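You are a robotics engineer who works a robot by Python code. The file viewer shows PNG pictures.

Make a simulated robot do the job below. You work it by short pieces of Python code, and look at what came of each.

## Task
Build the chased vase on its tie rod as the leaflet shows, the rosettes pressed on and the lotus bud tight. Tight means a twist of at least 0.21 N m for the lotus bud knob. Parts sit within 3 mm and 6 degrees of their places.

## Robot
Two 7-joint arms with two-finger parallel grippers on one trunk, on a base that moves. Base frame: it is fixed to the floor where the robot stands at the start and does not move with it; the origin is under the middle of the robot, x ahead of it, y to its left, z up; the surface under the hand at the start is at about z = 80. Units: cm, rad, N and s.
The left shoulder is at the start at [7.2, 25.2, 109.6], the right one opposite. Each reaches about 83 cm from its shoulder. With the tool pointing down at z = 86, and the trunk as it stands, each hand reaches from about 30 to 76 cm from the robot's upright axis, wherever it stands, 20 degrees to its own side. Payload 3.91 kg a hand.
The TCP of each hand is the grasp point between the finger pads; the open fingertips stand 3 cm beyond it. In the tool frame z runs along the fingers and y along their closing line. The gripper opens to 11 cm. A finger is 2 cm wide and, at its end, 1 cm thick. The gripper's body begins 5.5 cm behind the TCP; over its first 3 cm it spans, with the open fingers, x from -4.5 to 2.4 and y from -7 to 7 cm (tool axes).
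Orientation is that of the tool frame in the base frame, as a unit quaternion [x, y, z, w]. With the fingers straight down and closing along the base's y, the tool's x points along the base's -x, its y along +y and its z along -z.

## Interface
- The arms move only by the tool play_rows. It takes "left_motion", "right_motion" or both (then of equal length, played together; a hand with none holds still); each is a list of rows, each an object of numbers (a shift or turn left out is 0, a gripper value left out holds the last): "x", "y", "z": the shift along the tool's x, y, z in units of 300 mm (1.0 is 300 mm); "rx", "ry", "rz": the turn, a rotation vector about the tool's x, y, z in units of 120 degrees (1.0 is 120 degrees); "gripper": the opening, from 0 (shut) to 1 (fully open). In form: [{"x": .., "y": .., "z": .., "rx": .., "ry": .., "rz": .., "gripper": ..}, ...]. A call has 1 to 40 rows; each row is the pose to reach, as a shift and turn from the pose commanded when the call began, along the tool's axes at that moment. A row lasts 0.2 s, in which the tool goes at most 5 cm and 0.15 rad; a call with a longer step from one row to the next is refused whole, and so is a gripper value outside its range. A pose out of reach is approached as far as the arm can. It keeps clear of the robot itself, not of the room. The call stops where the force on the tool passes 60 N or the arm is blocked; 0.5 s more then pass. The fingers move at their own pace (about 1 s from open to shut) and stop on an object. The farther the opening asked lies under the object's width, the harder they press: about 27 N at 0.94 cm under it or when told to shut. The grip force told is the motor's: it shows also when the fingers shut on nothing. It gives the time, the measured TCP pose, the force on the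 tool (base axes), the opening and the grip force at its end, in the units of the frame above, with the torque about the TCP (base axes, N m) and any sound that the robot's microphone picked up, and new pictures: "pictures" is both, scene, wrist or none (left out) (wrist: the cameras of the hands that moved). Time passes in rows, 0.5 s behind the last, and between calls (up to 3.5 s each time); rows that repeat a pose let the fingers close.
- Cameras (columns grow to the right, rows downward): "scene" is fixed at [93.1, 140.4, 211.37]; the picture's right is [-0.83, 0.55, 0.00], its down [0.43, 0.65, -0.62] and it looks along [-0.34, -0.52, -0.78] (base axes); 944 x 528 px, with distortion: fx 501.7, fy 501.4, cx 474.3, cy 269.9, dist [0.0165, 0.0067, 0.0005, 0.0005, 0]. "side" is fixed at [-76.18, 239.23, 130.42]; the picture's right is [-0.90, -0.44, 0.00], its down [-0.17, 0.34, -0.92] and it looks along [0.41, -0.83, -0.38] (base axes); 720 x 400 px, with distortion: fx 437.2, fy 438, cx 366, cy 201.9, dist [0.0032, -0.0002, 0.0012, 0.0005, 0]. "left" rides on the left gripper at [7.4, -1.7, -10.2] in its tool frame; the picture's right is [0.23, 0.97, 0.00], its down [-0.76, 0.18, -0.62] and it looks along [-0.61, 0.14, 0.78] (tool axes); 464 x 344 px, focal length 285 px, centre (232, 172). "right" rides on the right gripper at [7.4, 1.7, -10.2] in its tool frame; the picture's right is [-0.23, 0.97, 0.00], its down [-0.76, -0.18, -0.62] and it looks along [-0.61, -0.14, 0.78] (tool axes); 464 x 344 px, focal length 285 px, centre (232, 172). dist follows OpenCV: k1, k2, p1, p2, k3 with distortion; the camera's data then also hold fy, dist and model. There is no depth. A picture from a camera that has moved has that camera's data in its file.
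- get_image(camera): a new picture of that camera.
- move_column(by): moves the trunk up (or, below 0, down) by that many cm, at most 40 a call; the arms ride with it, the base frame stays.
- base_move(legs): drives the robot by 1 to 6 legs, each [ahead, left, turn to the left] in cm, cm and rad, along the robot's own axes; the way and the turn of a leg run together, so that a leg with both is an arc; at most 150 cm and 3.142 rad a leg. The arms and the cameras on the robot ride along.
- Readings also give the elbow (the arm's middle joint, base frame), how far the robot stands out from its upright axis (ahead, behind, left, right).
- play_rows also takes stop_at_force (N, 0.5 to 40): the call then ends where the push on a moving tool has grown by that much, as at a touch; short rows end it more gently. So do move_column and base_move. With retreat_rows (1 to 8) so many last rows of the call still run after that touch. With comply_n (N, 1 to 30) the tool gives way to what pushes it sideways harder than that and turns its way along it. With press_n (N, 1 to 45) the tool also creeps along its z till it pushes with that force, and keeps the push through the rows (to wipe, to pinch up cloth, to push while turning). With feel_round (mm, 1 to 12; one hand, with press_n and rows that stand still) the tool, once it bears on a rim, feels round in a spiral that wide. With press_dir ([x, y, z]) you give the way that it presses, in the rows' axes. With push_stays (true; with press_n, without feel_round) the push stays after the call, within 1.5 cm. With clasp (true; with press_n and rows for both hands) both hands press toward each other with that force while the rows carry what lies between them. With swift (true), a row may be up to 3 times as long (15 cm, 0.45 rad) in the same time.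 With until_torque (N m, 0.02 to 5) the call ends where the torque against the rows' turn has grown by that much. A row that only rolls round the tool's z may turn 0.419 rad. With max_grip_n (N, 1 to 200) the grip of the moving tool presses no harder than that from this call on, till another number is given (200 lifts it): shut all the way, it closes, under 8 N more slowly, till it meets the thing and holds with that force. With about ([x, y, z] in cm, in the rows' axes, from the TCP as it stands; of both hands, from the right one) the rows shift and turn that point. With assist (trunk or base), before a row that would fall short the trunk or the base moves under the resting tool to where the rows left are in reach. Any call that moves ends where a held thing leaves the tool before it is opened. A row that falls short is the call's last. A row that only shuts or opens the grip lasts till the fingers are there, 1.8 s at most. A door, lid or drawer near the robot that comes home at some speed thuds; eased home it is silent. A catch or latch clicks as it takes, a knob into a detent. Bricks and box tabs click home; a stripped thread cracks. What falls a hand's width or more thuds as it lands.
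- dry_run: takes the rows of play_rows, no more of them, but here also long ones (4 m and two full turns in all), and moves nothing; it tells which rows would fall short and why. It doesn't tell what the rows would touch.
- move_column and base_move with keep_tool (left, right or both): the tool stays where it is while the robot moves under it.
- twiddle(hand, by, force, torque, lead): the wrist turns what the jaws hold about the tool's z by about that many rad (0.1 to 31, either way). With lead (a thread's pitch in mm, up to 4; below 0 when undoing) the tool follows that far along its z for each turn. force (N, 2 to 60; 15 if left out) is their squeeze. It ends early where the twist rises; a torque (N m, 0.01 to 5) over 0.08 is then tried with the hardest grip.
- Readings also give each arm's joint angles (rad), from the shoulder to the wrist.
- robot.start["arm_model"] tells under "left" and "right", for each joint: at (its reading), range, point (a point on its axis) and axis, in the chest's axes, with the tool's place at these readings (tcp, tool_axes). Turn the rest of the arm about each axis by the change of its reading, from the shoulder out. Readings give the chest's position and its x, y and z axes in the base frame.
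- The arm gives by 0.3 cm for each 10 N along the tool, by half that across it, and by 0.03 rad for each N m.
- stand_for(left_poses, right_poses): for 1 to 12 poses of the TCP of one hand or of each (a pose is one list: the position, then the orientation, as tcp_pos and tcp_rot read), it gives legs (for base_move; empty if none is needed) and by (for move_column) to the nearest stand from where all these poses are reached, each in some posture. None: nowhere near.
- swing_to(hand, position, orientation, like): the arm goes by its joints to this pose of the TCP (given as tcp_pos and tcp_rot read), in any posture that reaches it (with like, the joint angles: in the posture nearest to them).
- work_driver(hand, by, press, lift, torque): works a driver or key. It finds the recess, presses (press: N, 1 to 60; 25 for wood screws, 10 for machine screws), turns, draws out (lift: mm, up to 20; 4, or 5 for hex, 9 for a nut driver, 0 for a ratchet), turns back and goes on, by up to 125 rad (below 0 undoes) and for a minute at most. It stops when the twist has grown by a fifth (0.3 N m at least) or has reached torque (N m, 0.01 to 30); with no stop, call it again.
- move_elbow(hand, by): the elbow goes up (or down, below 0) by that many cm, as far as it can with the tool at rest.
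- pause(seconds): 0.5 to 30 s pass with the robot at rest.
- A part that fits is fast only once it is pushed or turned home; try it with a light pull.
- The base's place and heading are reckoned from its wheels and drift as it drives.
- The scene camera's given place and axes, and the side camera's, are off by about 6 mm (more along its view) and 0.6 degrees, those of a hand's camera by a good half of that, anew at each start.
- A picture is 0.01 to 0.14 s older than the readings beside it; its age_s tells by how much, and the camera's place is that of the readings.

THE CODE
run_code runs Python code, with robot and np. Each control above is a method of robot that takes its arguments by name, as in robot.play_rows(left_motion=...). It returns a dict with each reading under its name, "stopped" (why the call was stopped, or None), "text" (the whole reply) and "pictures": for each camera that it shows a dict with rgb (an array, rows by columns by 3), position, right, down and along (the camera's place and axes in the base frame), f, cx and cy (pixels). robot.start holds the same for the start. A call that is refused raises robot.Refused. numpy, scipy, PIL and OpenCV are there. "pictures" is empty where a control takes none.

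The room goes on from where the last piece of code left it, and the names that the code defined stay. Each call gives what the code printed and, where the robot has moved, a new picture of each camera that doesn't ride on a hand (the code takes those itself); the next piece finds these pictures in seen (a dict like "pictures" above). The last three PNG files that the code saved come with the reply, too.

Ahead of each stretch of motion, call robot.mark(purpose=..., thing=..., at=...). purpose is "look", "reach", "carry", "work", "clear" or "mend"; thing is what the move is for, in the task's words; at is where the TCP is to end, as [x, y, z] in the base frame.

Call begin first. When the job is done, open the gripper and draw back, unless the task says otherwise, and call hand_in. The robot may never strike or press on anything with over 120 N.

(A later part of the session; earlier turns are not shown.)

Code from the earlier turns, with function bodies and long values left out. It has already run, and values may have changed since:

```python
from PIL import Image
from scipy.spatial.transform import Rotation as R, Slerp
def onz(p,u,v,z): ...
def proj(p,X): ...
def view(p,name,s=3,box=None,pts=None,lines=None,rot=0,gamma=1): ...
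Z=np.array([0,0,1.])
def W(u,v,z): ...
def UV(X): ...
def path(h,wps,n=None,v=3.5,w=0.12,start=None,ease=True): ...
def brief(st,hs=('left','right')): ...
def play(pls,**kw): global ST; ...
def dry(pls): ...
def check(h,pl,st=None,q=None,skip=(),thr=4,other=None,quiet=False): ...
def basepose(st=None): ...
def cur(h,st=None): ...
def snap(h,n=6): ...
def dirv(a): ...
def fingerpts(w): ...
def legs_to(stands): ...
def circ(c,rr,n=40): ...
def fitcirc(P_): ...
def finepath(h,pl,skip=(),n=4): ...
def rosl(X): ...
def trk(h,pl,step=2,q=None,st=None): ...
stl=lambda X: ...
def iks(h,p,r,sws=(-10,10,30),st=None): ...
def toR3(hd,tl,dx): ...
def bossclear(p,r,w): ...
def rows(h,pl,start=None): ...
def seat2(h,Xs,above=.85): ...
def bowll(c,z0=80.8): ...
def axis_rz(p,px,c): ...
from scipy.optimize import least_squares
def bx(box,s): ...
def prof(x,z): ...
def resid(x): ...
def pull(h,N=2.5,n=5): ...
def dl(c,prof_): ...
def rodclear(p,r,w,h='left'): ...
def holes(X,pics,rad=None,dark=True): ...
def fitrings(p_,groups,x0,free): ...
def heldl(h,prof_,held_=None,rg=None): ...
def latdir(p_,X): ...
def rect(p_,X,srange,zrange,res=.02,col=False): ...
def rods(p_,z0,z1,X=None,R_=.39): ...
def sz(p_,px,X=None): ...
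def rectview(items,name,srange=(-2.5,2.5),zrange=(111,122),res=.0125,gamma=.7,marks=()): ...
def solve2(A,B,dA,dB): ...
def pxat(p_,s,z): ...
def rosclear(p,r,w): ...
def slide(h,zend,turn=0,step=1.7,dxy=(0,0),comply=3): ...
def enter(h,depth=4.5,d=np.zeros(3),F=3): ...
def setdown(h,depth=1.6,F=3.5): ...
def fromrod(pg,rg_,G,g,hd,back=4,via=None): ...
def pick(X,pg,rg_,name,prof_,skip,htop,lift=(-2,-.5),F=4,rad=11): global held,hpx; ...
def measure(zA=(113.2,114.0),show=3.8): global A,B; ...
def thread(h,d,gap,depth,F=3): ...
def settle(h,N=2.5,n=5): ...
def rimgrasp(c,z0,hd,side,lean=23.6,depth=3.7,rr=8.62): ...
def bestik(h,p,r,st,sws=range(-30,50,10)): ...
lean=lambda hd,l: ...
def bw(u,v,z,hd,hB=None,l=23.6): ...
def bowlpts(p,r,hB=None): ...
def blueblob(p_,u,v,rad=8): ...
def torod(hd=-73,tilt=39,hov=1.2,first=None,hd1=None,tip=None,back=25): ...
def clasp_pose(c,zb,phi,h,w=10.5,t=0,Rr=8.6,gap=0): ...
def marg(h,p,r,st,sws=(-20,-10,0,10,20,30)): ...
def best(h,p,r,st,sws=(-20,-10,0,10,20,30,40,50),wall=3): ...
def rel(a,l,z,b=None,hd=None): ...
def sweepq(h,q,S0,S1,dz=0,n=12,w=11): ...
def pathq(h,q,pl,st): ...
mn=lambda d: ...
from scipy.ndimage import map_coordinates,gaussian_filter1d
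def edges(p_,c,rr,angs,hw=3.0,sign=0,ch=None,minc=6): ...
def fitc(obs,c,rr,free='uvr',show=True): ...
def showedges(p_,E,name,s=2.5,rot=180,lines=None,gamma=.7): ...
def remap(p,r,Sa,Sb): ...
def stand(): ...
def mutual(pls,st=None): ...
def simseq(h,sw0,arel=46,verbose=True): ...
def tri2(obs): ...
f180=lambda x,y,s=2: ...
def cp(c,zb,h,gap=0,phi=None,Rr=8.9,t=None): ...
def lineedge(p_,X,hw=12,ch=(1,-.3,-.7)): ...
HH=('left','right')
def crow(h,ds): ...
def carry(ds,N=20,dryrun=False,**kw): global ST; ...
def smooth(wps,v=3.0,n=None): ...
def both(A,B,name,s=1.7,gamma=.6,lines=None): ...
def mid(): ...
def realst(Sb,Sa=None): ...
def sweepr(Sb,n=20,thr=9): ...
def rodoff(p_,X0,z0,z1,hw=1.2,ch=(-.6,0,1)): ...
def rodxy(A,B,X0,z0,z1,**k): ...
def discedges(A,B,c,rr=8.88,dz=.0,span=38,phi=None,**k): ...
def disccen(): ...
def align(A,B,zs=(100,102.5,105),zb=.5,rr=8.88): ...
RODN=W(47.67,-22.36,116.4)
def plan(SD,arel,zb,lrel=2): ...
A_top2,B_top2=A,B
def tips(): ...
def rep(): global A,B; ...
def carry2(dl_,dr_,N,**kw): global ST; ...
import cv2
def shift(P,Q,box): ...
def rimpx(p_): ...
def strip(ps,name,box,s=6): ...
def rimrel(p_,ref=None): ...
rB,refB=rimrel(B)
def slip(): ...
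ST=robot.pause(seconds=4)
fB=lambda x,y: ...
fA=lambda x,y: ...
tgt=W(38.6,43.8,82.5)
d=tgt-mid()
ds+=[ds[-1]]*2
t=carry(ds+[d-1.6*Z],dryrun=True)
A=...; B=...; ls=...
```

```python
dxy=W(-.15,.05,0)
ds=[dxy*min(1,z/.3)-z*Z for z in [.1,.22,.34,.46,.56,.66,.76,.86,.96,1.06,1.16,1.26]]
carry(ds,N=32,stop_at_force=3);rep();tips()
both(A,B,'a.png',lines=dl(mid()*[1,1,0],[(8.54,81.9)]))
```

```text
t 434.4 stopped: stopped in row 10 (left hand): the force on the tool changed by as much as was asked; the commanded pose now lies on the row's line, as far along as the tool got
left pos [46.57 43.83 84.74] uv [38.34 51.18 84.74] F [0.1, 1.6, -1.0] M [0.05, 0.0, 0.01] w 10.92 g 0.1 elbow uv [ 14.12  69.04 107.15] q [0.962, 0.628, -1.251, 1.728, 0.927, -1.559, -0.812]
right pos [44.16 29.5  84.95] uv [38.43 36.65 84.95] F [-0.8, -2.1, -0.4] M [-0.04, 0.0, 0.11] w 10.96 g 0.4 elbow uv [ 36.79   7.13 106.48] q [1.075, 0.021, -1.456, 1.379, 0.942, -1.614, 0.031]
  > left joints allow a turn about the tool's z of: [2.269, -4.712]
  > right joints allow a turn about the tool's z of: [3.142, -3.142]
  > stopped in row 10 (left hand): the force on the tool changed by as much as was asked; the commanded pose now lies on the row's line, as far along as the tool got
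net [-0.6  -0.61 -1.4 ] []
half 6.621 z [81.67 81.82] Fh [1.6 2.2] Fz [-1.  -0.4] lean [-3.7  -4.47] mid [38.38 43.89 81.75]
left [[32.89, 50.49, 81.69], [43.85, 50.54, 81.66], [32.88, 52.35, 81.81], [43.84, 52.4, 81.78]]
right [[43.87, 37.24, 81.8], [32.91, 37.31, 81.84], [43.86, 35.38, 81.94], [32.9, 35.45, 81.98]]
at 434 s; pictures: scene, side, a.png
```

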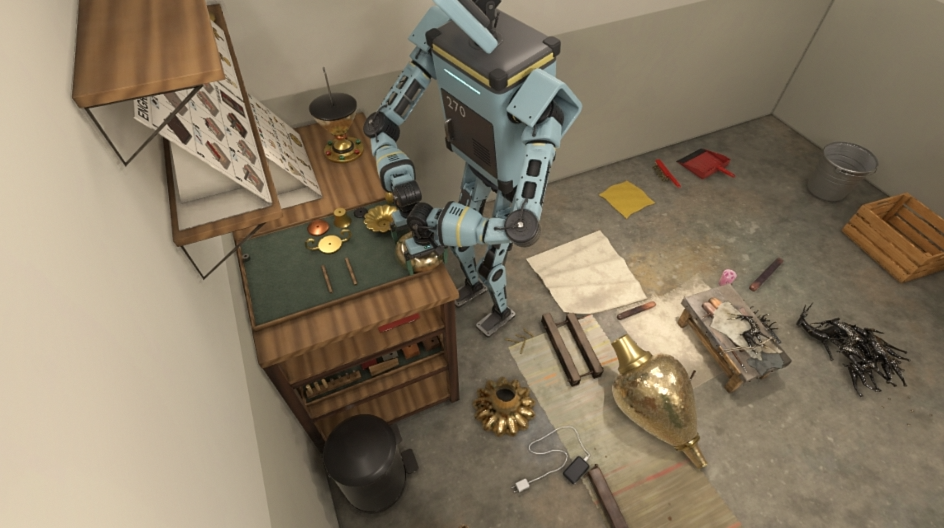

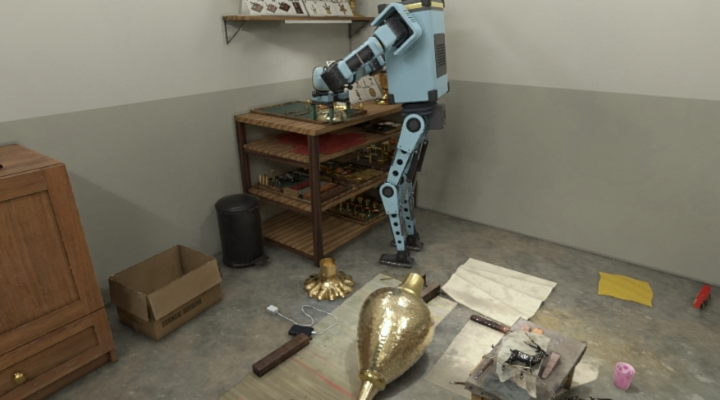

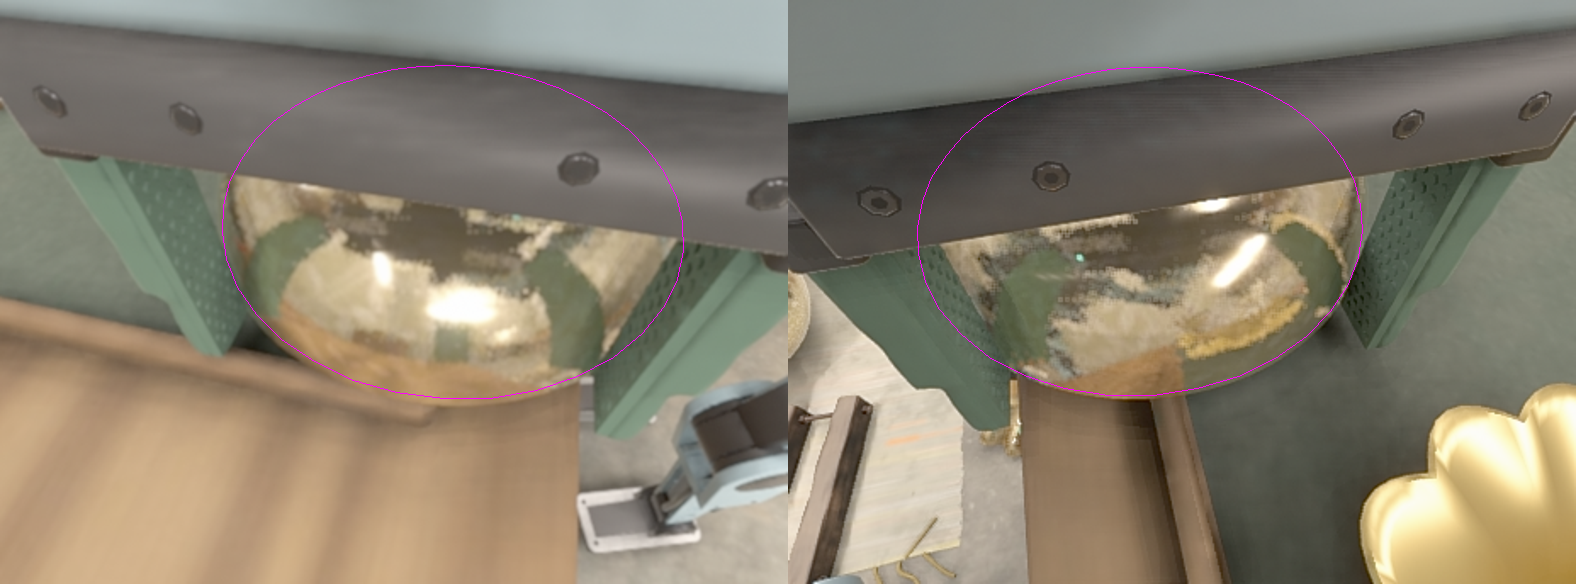

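```python
CM=tuple(UV(mid())[:2]);TL=10
tg={h:[cp(CM,82.0,h,.45,89.5,8.59,t=-3)+(1,),cp(CM,82.2,h,.55,80,8.59,t=5)+(1,),cp(CM,82.0,h,.45,77,8.59)+(1,)] for h in HH}
n=max(len(path(h,tg[h],v=.7,w=.05)) for h in HH);pls={h:path(h,tg[h],n=n,v=.7,w=.05) for h in HH}
for h in HH:
    o=[]
    for p,r,_ in pls[h]:
        Xf=p+r.apply(fingerpts(10.95));k=Xf[:,2]<82.6;o.append((round(float(np.linalg.norm((Xf[k]-W(*CM,0))[:,:2],axis=1).min()-8.59),2),round(float(Xf[:,2].min()),2)))
    print(h,o);q,c,m,e=pathq(h,ST[h+'_joint angles'],pls[h],ST);print(q.round(2),m,e)
t=dry({h:pls[h]+[cp(CM,80.9,h,0,77,8.3)+(1,)] for h in HH});print(t)
if t.startswith('every'):
    play(pls);A=snap('left',10);B=snap('right',10);tips()
    cm=W(*CM,81.7);ob=discedges(A,B,cm,8.56,hw=4,sign=0,span=30,minc=2);fitc(ob,cm,8.56,'uvz')
    ls=[np.array([W(u,v-(u-47)*.008,z) for u in np.linspace(37.4,55,12)]) for v,z in [(51.7,81.7),(52.55,81.7)]]
    both(A,B,'a.png',lines=dl(cm,[(8.56,0),(4.3,4.4)])+ls)
```

```text
left [(0.12, 81.79), (0.32, 82.0), (0.32, 82.09), (0.36, 82.16), (0.39, 82.17), (0.4, 82.18), (0.4, 82.17), (0.37, 82.09), (0.34, 82.01), (0.33, 81.98)]
[ 0.97  0.66 -1.18  1.59  1.18 -1.43 -1.24] 0.48448399276335397 0.0036988869135557937
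right [(0.1, 81.87), (0.32, 82.0), (0.33, 82.09), (0.37, 82.15), (0.39, 82.17), (0.4, 82.18), (0.4, 82.17), (0.37, 82.09), (0.34, 82.01), (0.33, 81.98)]
[ 0.96  0.18 -1.4   1.66  0.79 -1.47  0.31] 0.4171308095709352 0.01240164158563827
every row is in reach
t 436.6 stopped: None
left pos [48.72 44.17 85.22] uv [40.4  51.89 85.22] F [-0.5, 0.0, 0.2] M [-0.01, -0.01, 0.02] w 10.95 g 0.1 elbow uv [ 14.14  69.99 108.01] q [0.972, 0.656, -1.176, 1.592, 1.178, -1.431, -1.237]
right pos [42.23 28.78 85.1 ] uv [36.65 35.61 85.1 ] F [-1.1, -0.9, 0.1] M [-0.01, 0.03, 0.02] w 10.95 g 0.0 elbow uv [ 36.06   1.22 103.64] q [0.956, 0.183, -1.391, 1.66, 0.792, -1.466, 0.305]
  > left joints allow a turn about the tool's z of: [1.745, -4.887]
  > right joints allow a turn about the tool's z of: [2.793, -3.665]
left [[34.7, 51.76, 82.46], [45.38, 49.3, 82.45], [35.11, 53.54, 82.13], [45.79, 51.08, 82.13]]
right [[42.19, 35.75, 82.36], [31.51, 38.21, 82.39], [41.77, 33.96, 82.03], [31.1, 36.43, 82.06]]
{'u': 38.522, 'v': 43.828, 'z': 81.753, 'r': 8.56} n 61 med 0.10 p90 1.14
at 437 s; pictures: scene, side, a.png
```

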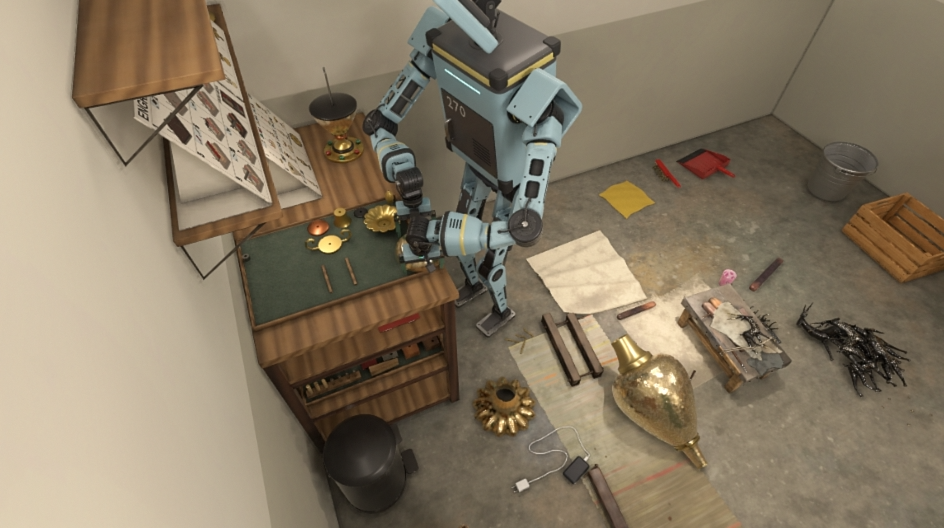

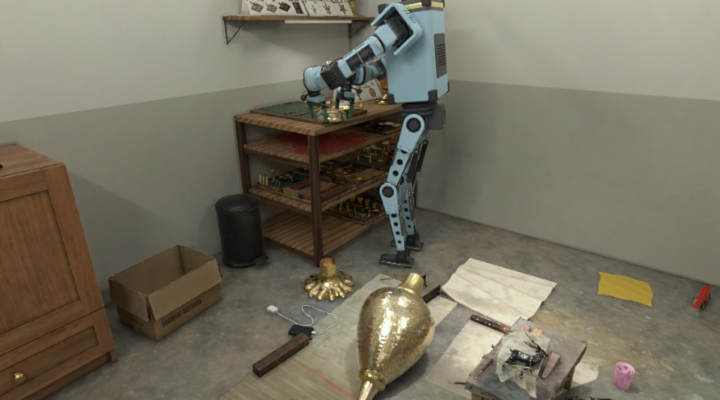

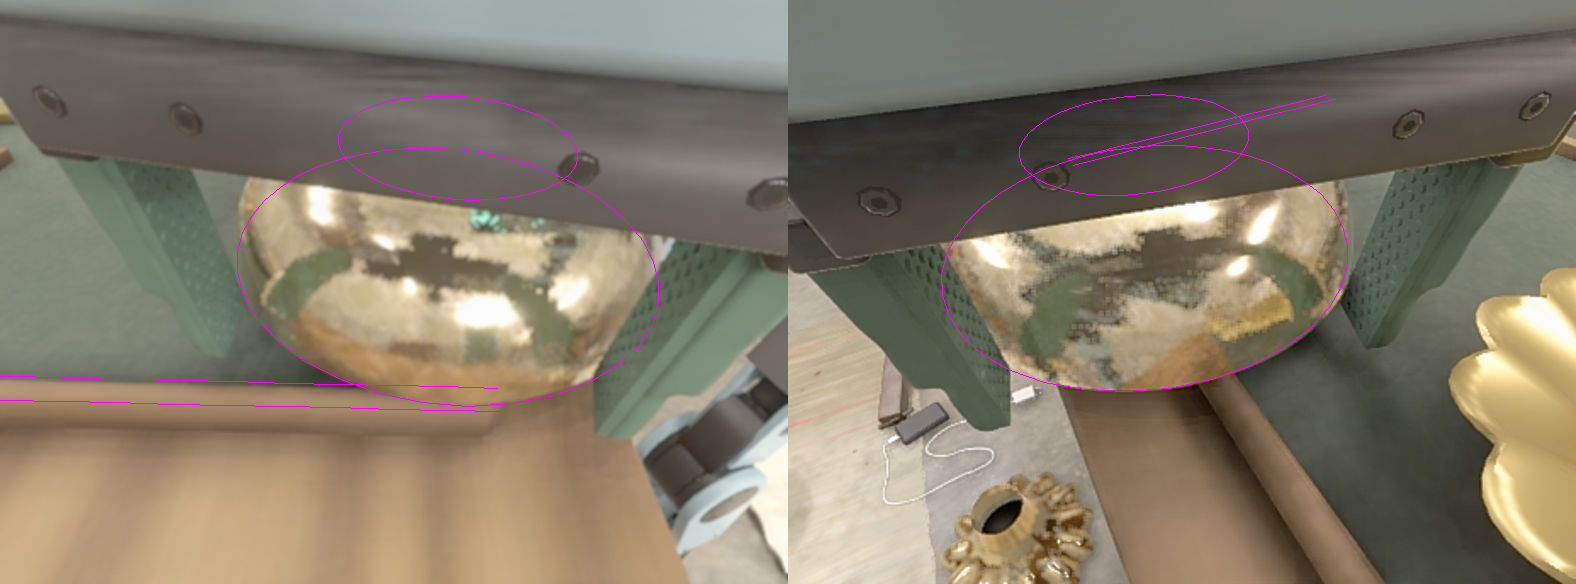

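```python
CM=(38.48,43.84);zbs={'left':80.9,'right':81.02}
tg={h:[cp(CM,81.6,h,.33,77,8.59)+(1,),cp(CM,zbs[h],h,.25,77,8.59)+(1,)] for h in HH}
RC={h:basepose()[1].inv()*tg[h][-1][1] for h in HH}
play({h:path(h,tg[h],n=5) for h in HH},stop_at_force=3);rep();tips()
if ST['stopped'] is None:
    carry([np.zeros(3)]*8,N=20);rep();tips();A=snap('left',12);B=snap('right',12);A0,B0=A,B;G0={h:cur(h) for h in HH}
    cm=mid()*[1,1,0]+81.75*Z;ob=discedges(A,B,cm,8.56,hw=4,sign=0,span=30,minc=2);fitc(ob,cm,8.56,'uvz')
both(A,B,'a.png',lines=dl(mid()*[1,1,0],[(8.56,81.75)]))
```

```text
t 438.0 stopped: None
left pos [48.68 44.32 84.03] uv [40.34 52.03 84.03] F [-0.6, -0.2, -0.2] M [-0.02, -0.01, 0.01] w 10.95 g 0.1 elbow uv [ 13.9   69.57 107.45] q [0.958, 0.648, -1.183, 1.567, 1.166, -1.41, -1.251]
right pos [42.25 29.01 83.97] uv [36.63 35.84 83.97] F [0.3, 0.3, -0.3] M [0.01, -0.01, 0.03] w 10.95 g 0.1 elbow uv [ 35.6    1.72 103.31] q [0.948, 0.175, -1.403, 1.632, 0.775, -1.447, 0.298]
  > left joints allow a turn about the tool's z of: [1.745, -5.061]
  > right joints allow a turn about the tool's z of: [2.793, -3.665]
half 6.893 z [81.28 81.24] Fh [-0.4 -0.4] Fz [-0.2 -0.3] lean [10.11 10.21] mid [38.46 43.93 81.26]
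left [[34.68, 51.87, 81.28], [45.36, 49.42, 81.27], [35.09, 53.66, 80.95], [45.77, 51.21, 80.95]]
right [[42.24, 35.99, 81.26], [31.56, 38.45, 81.22], [41.83, 34.2, 80.93], [31.15, 36.67, 80.89]]
t 439.8 stopped: None
left pos [48.44 43.94 84.05] uv [40.16 51.61 84.05] F [7.5, 16.5, -1.4] M [0.43, -0.22, 0.0] w 11.02 g 1.6 elbow uv [ 14.33  69.31 107.54] q [0.956, 0.642, -1.19, 1.587, 1.133, -1.421, -1.211]
right pos [42.52 29.69 84.12] uv [36.78 36.56 84.12] F [-8.3, -18.7, 4.7] M [-0.36, 0.2, 0.08] w 11.01 g 0.7 elbow uv [ 35.78   2.77 103.82] q [0.956, 0.14, -1.403, 1.585, 0.789, -1.464, 0.286]
  > left joints allow a turn about the tool's z of: [1.745, -5.061]
  > right joints allow a turn about the tool's z of: [2.618, -3.665]
net [-0.41 -2.3   3.3 ] ['left_mean force: [6.1, 13.61, -0.71]', 'right_mean force: [-6.87, -15.14, 3.61]']
half 6.348 z [81.27 81.28] Fh [14.9 16.6] Fz [-0.7  3.6] lean [8.55 8.82] mid [38.47 44.1  81.27]
left [[34.55, 51.46, 81.27], [45.25, 49.11, 81.27], [34.94, 53.25, 80.99], [45.65, 50.9, 80.99]]
right [[42.39, 36.69, 81.3], [31.7, 39.13, 81.27], [41.98, 34.9, 81.01], [31.29, 37.34, 80.98]]
{'u': 38.492, 'v': 44.135, 'z': 81.863, 'r': 8.56} n 61 med 0.15 p90 0.49
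at 440 s; pictures: scene, side, a.png
```

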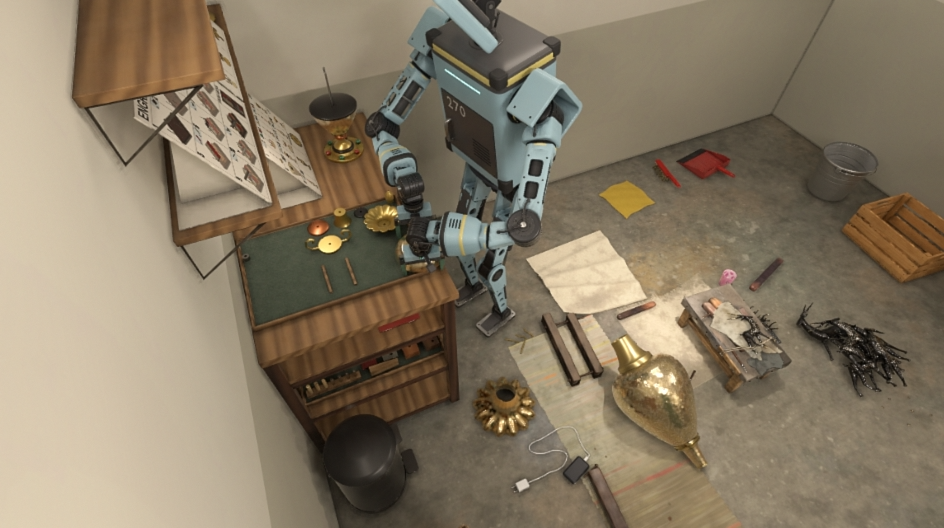

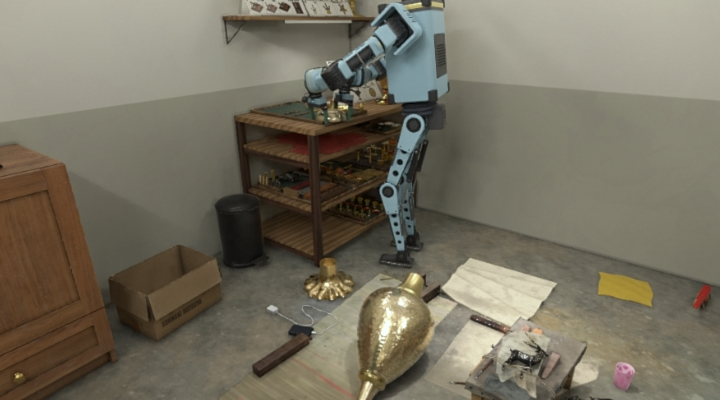

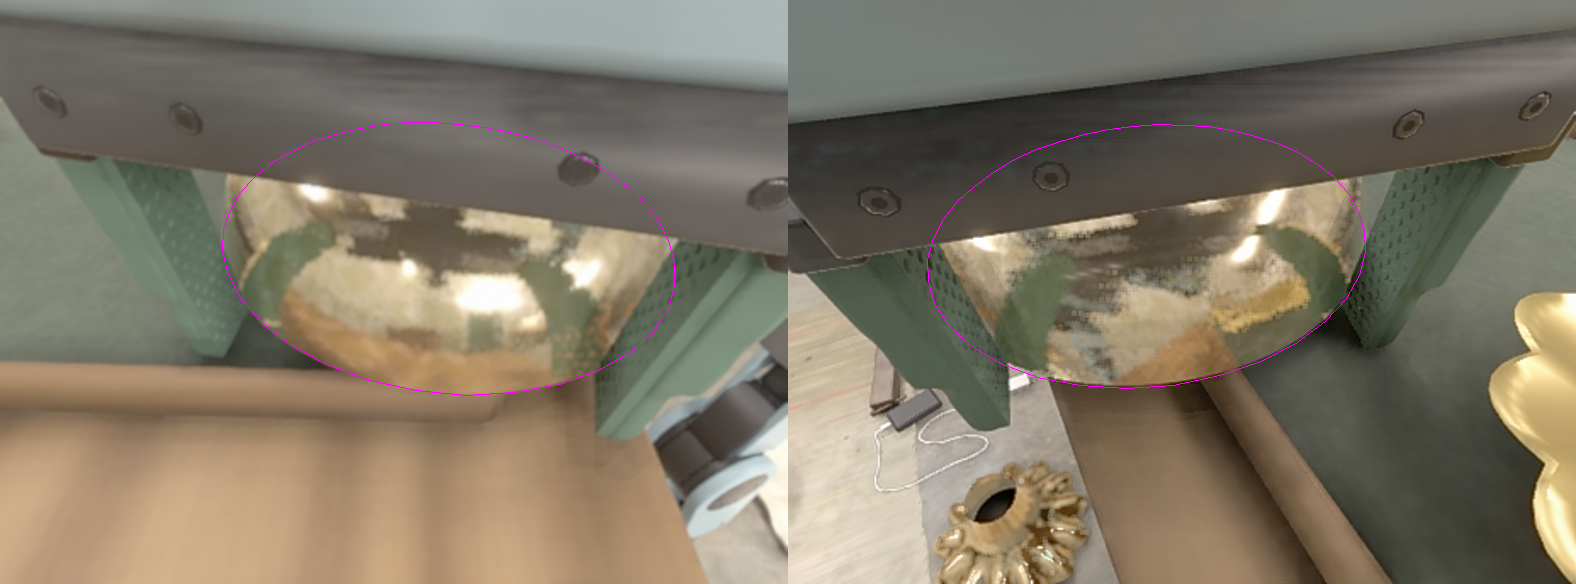

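```python
robot.mark(purpose='carry',thing='brass shoulder dome',at=(cp((47.67,-22.36),101,'left',phi=30)[0]).tolist())
rA,refA=None,None
def setref(dz):
    global rA,refA,rB,refB
    out=[]
    for p_ in (A,B):
        h=p_['hand'];c=mid()+dz*Z;phi=np.degrees(np.arctan2(*UV(cur('left')[0]-cur('right')[0])[1::-1]))+(0 if h=='left' else 180);ref=[]
        for a in np.arange(phi-32,phi+33,2):
            x=proj(p_,c+8.56*dirv(a))[0];t=proj(p_,c+8.56*dirv(a+.5))[0]-x;t/=np.linalg.norm(t);n=np.array([t[1],-t[0]])
            if n@(proj(p_,c+8.66*dirv(a))[0]-x)<0:n=-n
            ref.append((x,t,n))
        out+=list(rimrel(p_,ref))
    rA,refA,rB,refB=out
setref(.55)
zs=[.15,.45,.9,1.6,2.5,3.4,4.2,4.75,5,5,5];sh=lambda z:W(2,-1.5,0)*max(0,z-1.5)/3.5
carry2([z*Z+sh(z) for z in zs],[(z+.3*min(1,z/.4))*Z+sh(z) for z in zs],20);rep();A=snap('left',10);B=snap('right',10);slip()
SD=stand();phi0=np.degrees(np.arctan2(*UV(cur('left')[0]-cur('right')[0])[1::-1]));print(SD,phi0)
for (SQ2,dphi) in [((4,13,-41),15),((4,13,-41),0),((4,13,-35),0),((4,13,-30),0),((4,15,-35),0),((4.5,11,-33),0)]:
    ph=phi0-SD[2]+SQ2[2]+dphi;c1=UV(RODN-6*dirv(ph-90))[:2];st=realst(SQ2);o=[]
    for h in HH:
        a=remap(*cp(c1,119.5,h,0,ph,8.4),SQ2,SD);q,c,m,e=pathq(h,ST[h+'_joint angles'],path(h,[a+(1,)]),ST)
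        q2,c2,m2,e2=pathq(h,q,path(h,[cp(UV(RODN)[:2],116.5,h,0,ph,8.4)+(1,),cp(UV(RODN)[:2],101,h,0,ph,8.4)+(1,)],start=cp(c1,119.5,h,0,ph,8.4)),st)
        o.append((h,round(m,2),round(e,2),c['rod'][0],c['stack'][0],round(m2,2),round(e2,2),c2['wall'][0],q.round(2).tolist()))
    print(SQ2,dphi,o)
```

```text
t 442.5 stopped: None
left pos [50.19 42.17 88.99] uv [42.19 50.17 88.99] F [7.9, 17.6, -0.9] M [0.44, -0.13, 0.02] w 11.02 g 1.8 elbow uv [ 16.13  68.88 108.82] q [1.038, 0.604, -1.162, 1.614, 1.178, -1.524, -1.162]
right pos [44.2  27.89 89.06] uv [38.75 35.07 89.06] F [-8.0, -17.4, -1.8] M [-0.42, 0.1, 0.14] w 11.01 g 1.2 elbow uv [ 37.42   1.48 105.39] q [1.023, 0.192, -1.333, 1.688, 0.867, -1.566, 0.283]
  > left joints allow a turn about the tool's z of: [1.92, -4.538]
  > right joints allow a turn about the tool's z of: [2.967, -3.491]
half 6.372 z [86.22 86.18] Fh [20.1 20. ] Fz [-1.8 -1.1] lean [8.67 8.61] mid [40.49 42.62 86.2 ]
slip px L 0.40 R -0.05 [[0.05, 0.8, 0.25], [-0.15, -0.05, 0.0]]
(np.float64(4.367945130475633), np.float64(22.201573262657632), 15.34309905374282) 77.179386727894
(4, 13, -41) 15 [('left', 0.02, np.float64(0.01), 66.4, 59.2, 0.12, np.float64(0.01), 21.5, [1.68, 0.3, -0.99, 1.23, 1.48, -1.99, -0.88]), ('right', 0.03, np.float64(0.01), 16.7, 10.4, 0.12, np.float64(0.01), 6.9, [1.63, 0.19, -0.95, 1.39, 1.4, -1.98, -0.22])]
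(4, 13, -41) 0 [('left', 0.02, np.float64(0.03), 67.2, 59.5, 0.14, np.float64(0.01), 18.9, [1.73, 0.25, -1.05, 1.02, 1.48, -1.99, -1.27]), ('right', 0.02, np.float64(0.01), 17.7, 10.5, 0.1, np.float64(0.02), 7.3, [1.62, 0.15, -0.95, 1.44, 1.36, -1.99, 0.11])]
(4, 13, -35) 0 [('left', 0.03, np.float64(0.03), 62.7, 57.3, 0.18, np.float64(0.85), 20.0, [1.74, 0.1, -1.02, 0.92, 1.42, -1.98, -1.23]), ('right', 0.02, np.float64(0.01), 14.5, 9.8, 0.09, np.float64(0.02), 4.7, [1.61, 0.31, -0.95, 1.55, 1.43, -1.99, 0.08])]
(4, 13, -30) 0 [('left', 0.06, np.float64(0.03), 58.1, 54.1, 0.11, np.float64(2.05), 21.5, [1.76, -0.02, -1.03, 0.82, 1.41, -1.95, -1.21]), ('right', 0.02, np.float64(0.01), 10.9, 8.8, 0.09, np.float64(0.02), 2.7, [1.6, 0.45, -0.94, 1.63, 1.49, -1.99, 0.04])]
(4, 15, -35) 0 [('left', 0.06, np.float64(0.02), 61.7, 56.7, 0.11, np.float64(2.53), 21.0, [1.77, 0.02, -1.03, 0.77, 1.4, -1.95, -1.3]), ('right', 0.02, np.float64(0.01), 13.6, 9.6, 0.1, np.float64(0.02), 6.3, [1.61, 0.34, -0.94, 1.52, 1.42, -1.99, 0.02])]
(4.5, 11, -33) 0 [('left', 0.02, np.float64(0.03), 61.6, 56.7, 0.16, np.float64(0.01), 20.3, [1.72, 0.13, -1.01, 1.03, 1.45, -1.99, -1.15]), ('right', 0.02, np.float64(0.01), 13.8, 9.6, 0.09, np.float64(0.02), 2.0, [1.6, 0.35, -0.95, 1.63, 1.47, -1.99, 0.13])]
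at 443 s; pictures: scene, side
```

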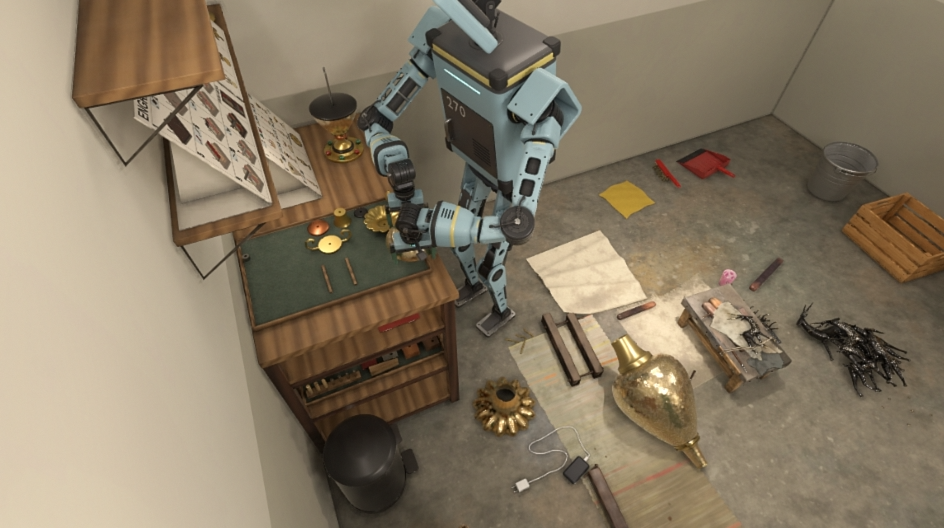

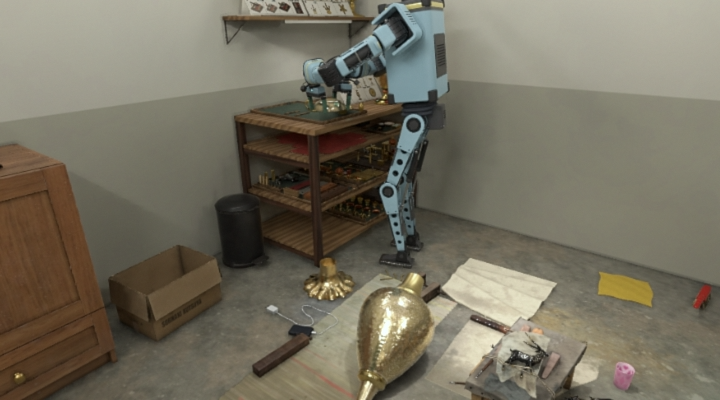

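```python
SQ2=(4.0,12.6,-42);ph=phi0-SD[2]+SQ2[2];c1=RODN-6*dirv(ph-90);c1[2]=119.3
tgt,_=remap(c1,R.identity(),SQ2,SD);d=tgt-mid();print(UV(tgt),UV(d))
ds=smooth([d*[.55,.55,.45],d],v=2.2);ds+=[ds[-1]]*2;print(len(ds))
for h in HH:
    p,r=cur(h);q,c,m,e=pathq(h,ST[h+'_joint angles'],[(p+x,r,1) for x in ds],ST);print(h,q.round(2),m,e,{k:x for k,x in c.items() if x[0]<9})
t=carry(ds,dryrun=True);print(t)
if t.startswith('every'):
    carry2(ds,[x-.4*Z*x[2]/d[2] for x in ds],20);rep();A=snap('left',10);B=snap('right',10);slip();sweepr(SQ2)
    both(A,B,'a.png',lines=dl(mid(),[(8.56,.55)]))
```

```text
[ 51.52  41.43 119.3 ] [11.02 -1.18 33.1 ]
20
left [ 1.72  0.29 -1.06  1.08  1.49 -1.99 -1.25] 0.018999999999999906 0.007380034530512436 {'table': (7.2, 'finger'), 'dome': (3.4, 'finger')}
right [ 1.63  0.12 -0.97  1.42  1.35 -1.99  0.13] 0.0195823000429991 0.005967279796625517 {'table': (7.2, 'finger'), 'dish': (4.3, 'finger'), 'dome': (3.5, 'finger')}
every row is in reach
t 446.7 stopped: None
left pos [ 60.9   39.06 122.13] uv [ 53.28  48.95 122.13] F [9.7, 18.2, -1.4] M [0.48, -0.19, 0.11] w 11.03 g 1.1 elbow uv [ 28.16  61.27 126.92] q [1.682, 0.269, -0.977, 1.084, 1.421, -2.028, -1.243]
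right pos [ 54.87  24.67 121.99] uv [ 49.81  33.74 121.99] F [-10.2, -18.3, -2.1] M [-0.46, 0.16, 0.24] w 11.01 g 1.3 elbow uv [ 43.95   5.79 123.89] q [1.593, 0.106, -0.927, 1.424, 1.309, -2.019, 0.11]
  > left joints allow a turn about the tool's z of: [1.745, -4.189]
  > right joints allow a turn about the tool's z of: [2.793, -3.142]
half 6.353 z [119.27 119.18] Fh [20.5 20.5] Fz [-1.4 -1.7] lean [9.05 8.73] mid [ 51.5   41.35 119.22]
slip px L 0.10 R -0.05 [[0.35, 0.1, 0.0], [-0.1, -0.05, -0.05]]
left {'rod': (7.8, 'finger'), 'shelf': (5.9, 'rail')}
right {'rod': (5.1, 'finger'), 'wall': (8.9, 'elbow')}
at 447 s; pictures: scene, side, a.png
```

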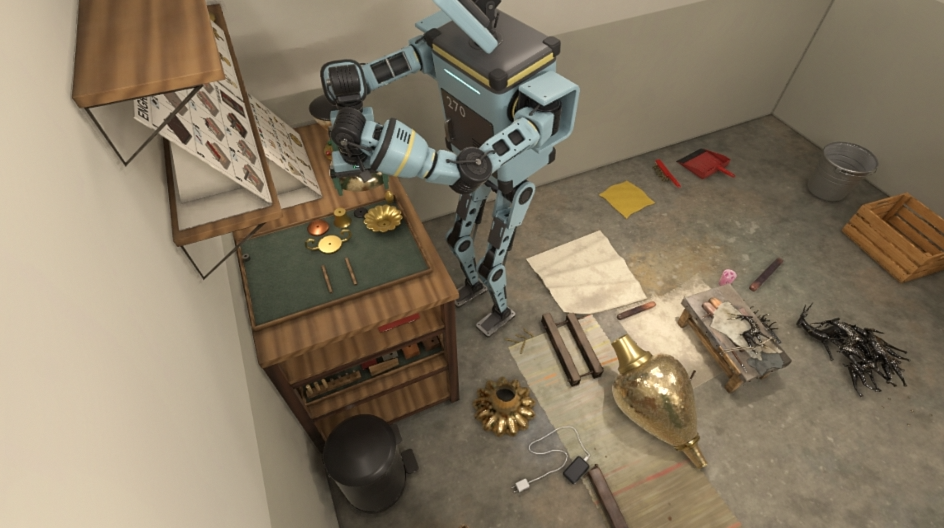

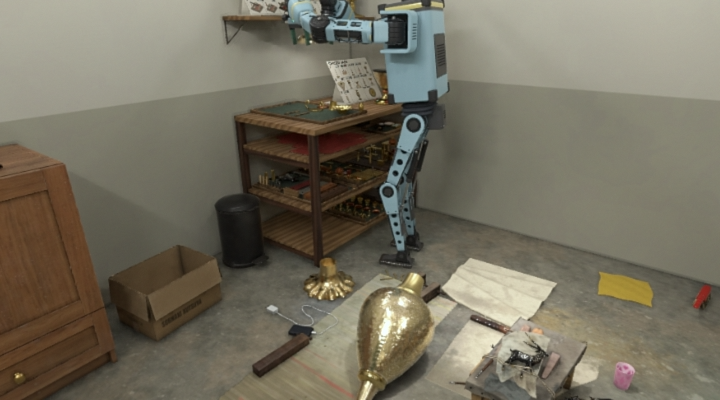

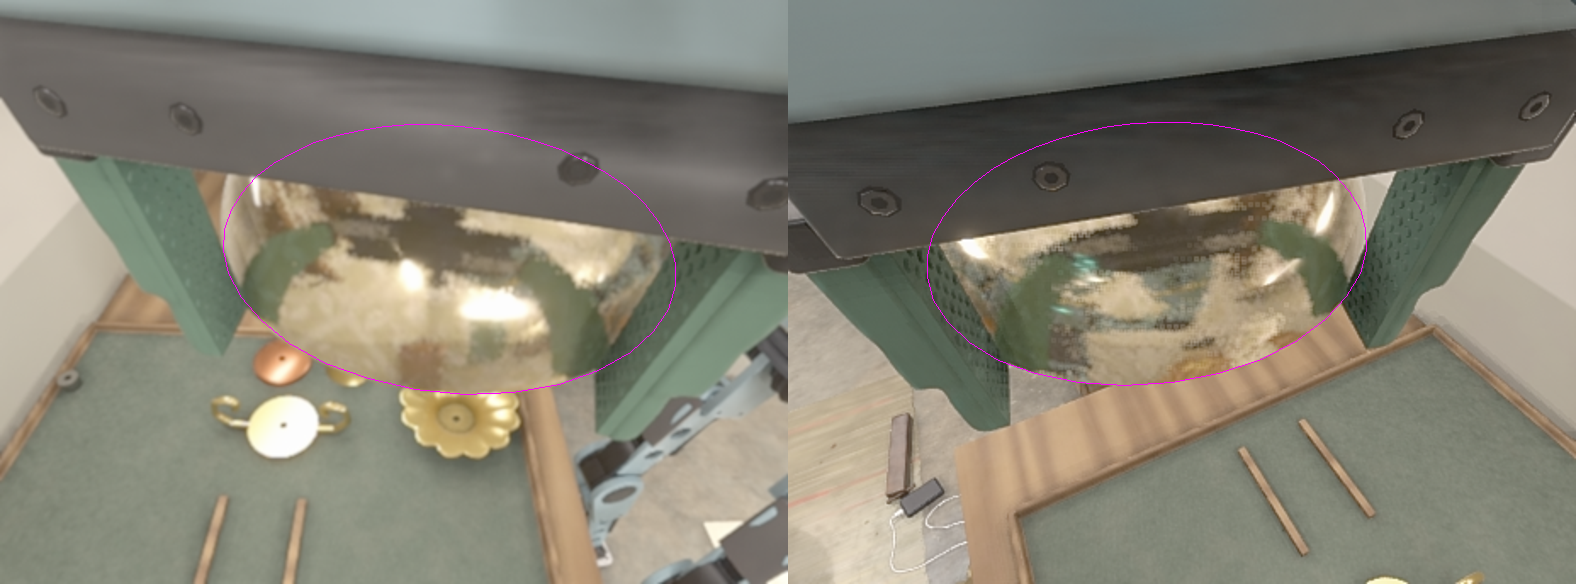

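```python
ST=robot.base_move(legs=legs_to([SQ2]));brief(ST,list(HH));SQ=stand();print(SQ);rep()
A=snap('left',14);B=snap('right',14);slip()
ls=dl(mid(),[(8.56,.55)])+dl(RODN*[1,1,0],[(8.88,100.95),(.44,101.05)])
view(A,'a.png',2.5,rot=180,gamma=.7,lines=ls);view(B,'b.png',2.5,rot=180,gamma=.7,lines=ls)
```

```text
t 459.4 stopped: None
left pos [ 50.08 -22.41 122.15] uv [ 53.19 -13.47 122.15] F [19.4, 1.1, -1.2] M [0.1, -0.4, 0.11] w 11.03 g 1.5 elbow uv [ 50.1   14.54 127.4 ] q [1.696, 0.279, -1.009, 1.084, 1.449, -2.012, -1.241]
right pos [ 34.99 -25.53 121.99] uv [ 38.86 -19.13 121.99] F [-19.0, -1.9, -1.6] M [-0.14, 0.43, 0.24] w 11.02 g 1.1 elbow uv [ 11.75 -29.5  124.11] q [1.592, 0.106, -0.927, 1.426, 1.309, -2.018, 0.112]
(np.float64(3.804617105822952), np.float64(12.226180461537421), -41.15053954615635)
half 6.378 z [119.3  119.12] Fh [19.2 19. ] Fz [-1.2 -1.6] lean [9.07 8.93] mid [ 45.98 -16.37 119.21]
slip px L 0.20 R 0.05 [[0.25, 0.8, -0.4], [-0.15, 0.05, 0.1]]
at 459 s; pictures: scene, side, a.png, b.png
```

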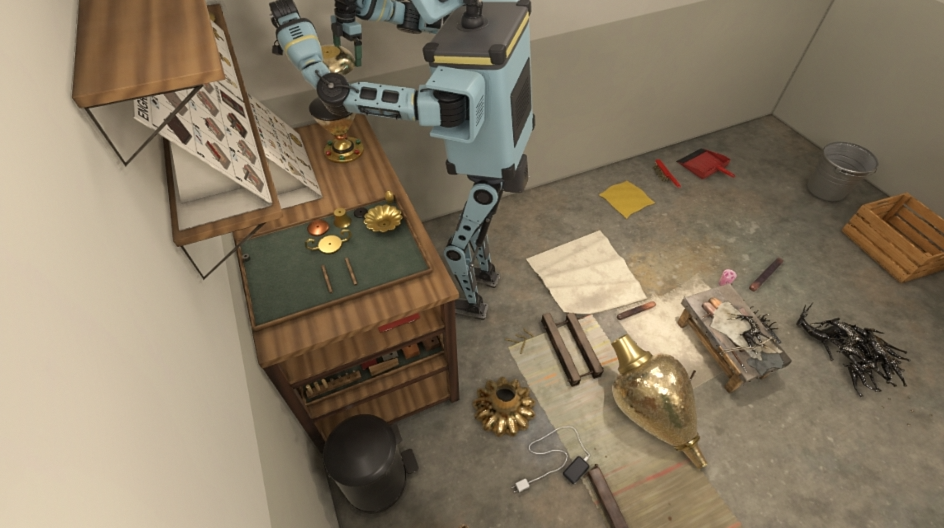

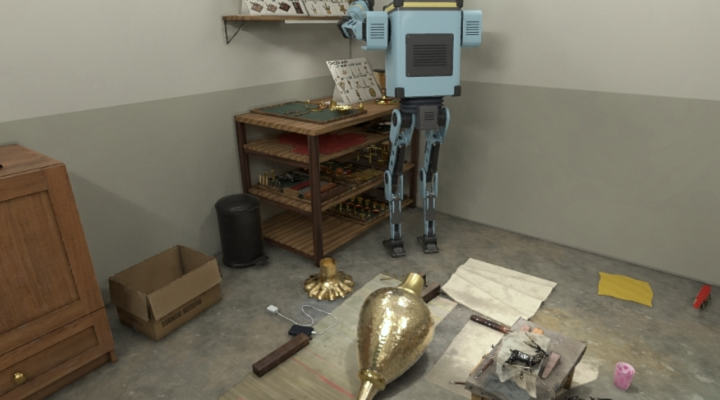

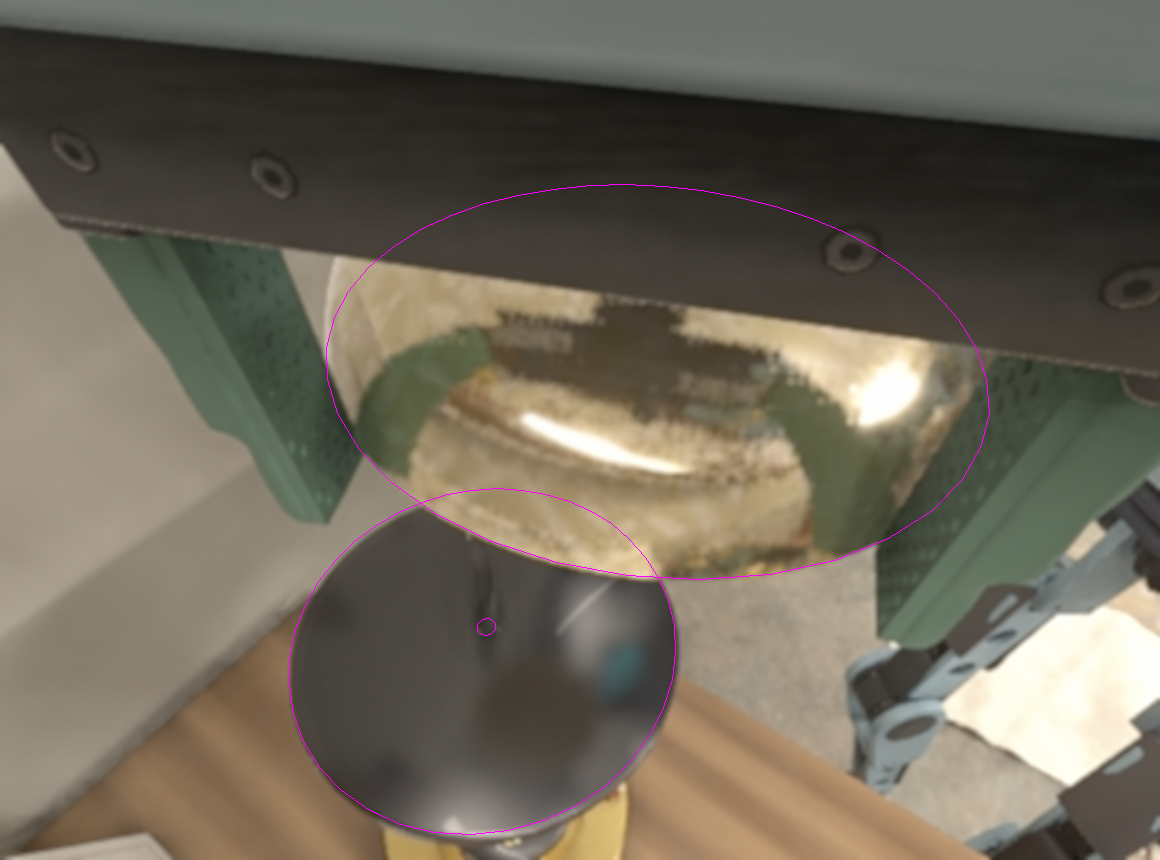

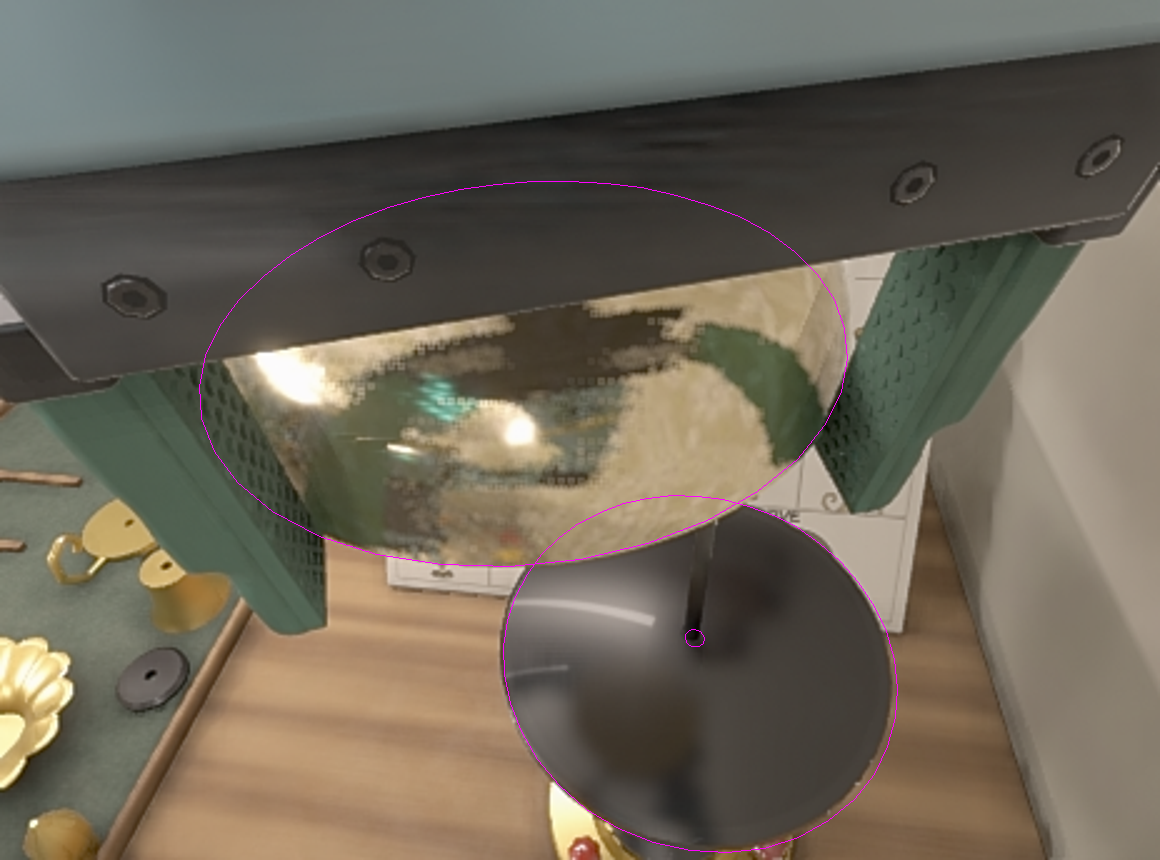

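```python
def fitdisc(pics,c,skip=True,show=True):
    """black disc on the bowl: near side = lower edge, far side = upper edge"""
    obs=[]
    for p_ in pics:
        az=np.degrees(np.arctan2(*UV(p_['position']-c)[1::-1]));dome=proj(p_,circ(mid()+.55*Z,8.9,90))
        from matplotlib.path import Path
        for rng_,dz in ((range(-50,51,4),0),(list(range(85,180,4))+list(range(-179,-84,4)),.52)):
            E=edges(p_,c+dz*Z,8.88,[az+a for a in rng_],hw=2.5,sign=1,minc=5)
            if skip:E=[e for e in E if cv2.pointPolygonTest(np.float32(dome),tuple(map(float,e[1])),True)<-3]
            obs.append((p_,E,dz))
    def res(x):
        o=[]
        for p_,E,dz in obs:
            cc=W(x[0],x[1],x[2]+dz)
            for a,px,_ in E:
                e=onz(p_,*px,cc[2])-cc;e/=np.linalg.norm(e);x0=proj(p_,cc+e*x[3])[0];t=proj(p_,cc+e*x[3]+np.cross(Z,e)*.05)[0]-x0;t/=np.linalg.norm(t);o.append((px-x0)@[t[1],-t[0]])
        return np.array(o+[(x[3]-8.88)*3,(x[2]-c[2])*.5])
    f=least_squares(res,list(UV(c))+[8.88],loss='soft_l1',f_scale=.25)
    if show:print('disc',f.x.round(3),len(f.fun),np.median(np.abs(f.fun)).round(2))
    return W(*f.x[:3]),obs
try:
    cK,obs=fitdisc([A,B],RODN*[1,1,0]+100.4*Z)
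except ImportError:
    import sys,types;m_=types.ModuleType('matplotlib');mp=types.ModuleType('matplotlib.path');mp.Path=None;sys.modules['matplotlib']=m_;sys.modules['matplotlib.path']=mp
    cK,obs=fitdisc([A,B],RODN*[1,1,0]+100.4*Z)
fitdisc([A],cK);fitdisc([B],cK)
def rectrod(pics,X0,z0,z1,name,hw=1.6,res=.012):
    ims=[]
    for p_ in pics:
        d=X0-p_['position'];d[2]=0;d/=np.linalg.norm(d);e=np.cross(d,Z);s=np.arange(-hw,hw,res);zz=np.arange(z1,z0,-res*1.0)
        P=(X0*[1,1,0])[None,None]+s[None,:,None]*e+zz[:,None,None]*Z;px=proj(p_,P.reshape(-1,3))
        im=np.stack([map_coordinates(np.asarray(p_['rgb'],float)[...,k],px[:,::-1].T,order=3).reshape(len(zz),len(s)) for k in range(3)],-1)
        lo,hi=np.percentile(im[len(zz)//3:],[0,99]);im=np.clip((im-lo)/(hi-lo+10),0,1)**.8*255
        for x in(-.36,0,.36):im[::14,int((x+hw)/res)]=[255,0,255];im[1::14,int((x+hw)/res)]=[255,0,255]
        ims.append(im.astype(np.uint8));print(p_['hand'],'e',UV(e).round(2))
    Image.fromarray(np.hstack(ims)).save(name)
rectrod([A,B],cK,99.5,109,'a.png')
for z in(102,104,106):rodxy(A,B,cK,z,z+1.5,hw=.7,ch=(1,1,1))
m=mid();ob=discedges(A,B,m+.55*Z,8.56,hw=3,sign=0,span=32,minc=4);cD,_=fitc(ob,m+.55*Z,8.56,'uvz');print(UV(m));tips()
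```

```text
disc [ 47.76 -22.17 100.53   8.83] 75 0.39
disc [ 47.77 -22.11 100.46   8.87] 46 0.24
disc [ 47.85 -22.12 100.48   8.88] 41 0.15
left e [-0.71  0.7   0.  ]
right e [-0.09 -1.    0.  ]
rod [ 47.98 -22.22 102.75] [-0.19  0.36  0.03  0.34]
rod [ 47.7  -22.19 104.75] [0.03 0.39 0.03 0.36]
rod [ 47.31 -22.2  106.75] [0.3  0.29 0.08 0.33]
{'u': 45.99, 'v': -16.42, 'z': 119.723, 'r': 8.56} n 63 med 0.23 p90 1.10
[ 45.98 -16.37 119.21]
left [[49.92, -8.92, 119.3], [53.91, -19.13, 119.3], [51.63, -8.25, 119.01], [55.62, -18.46, 119.01]]
right [[42.0, -23.84, 119.14], [38.11, -13.6, 119.11], [40.28, -24.5, 118.85], [36.39, -14.25, 118.82]]
at 459 s; pictures: a.png
```

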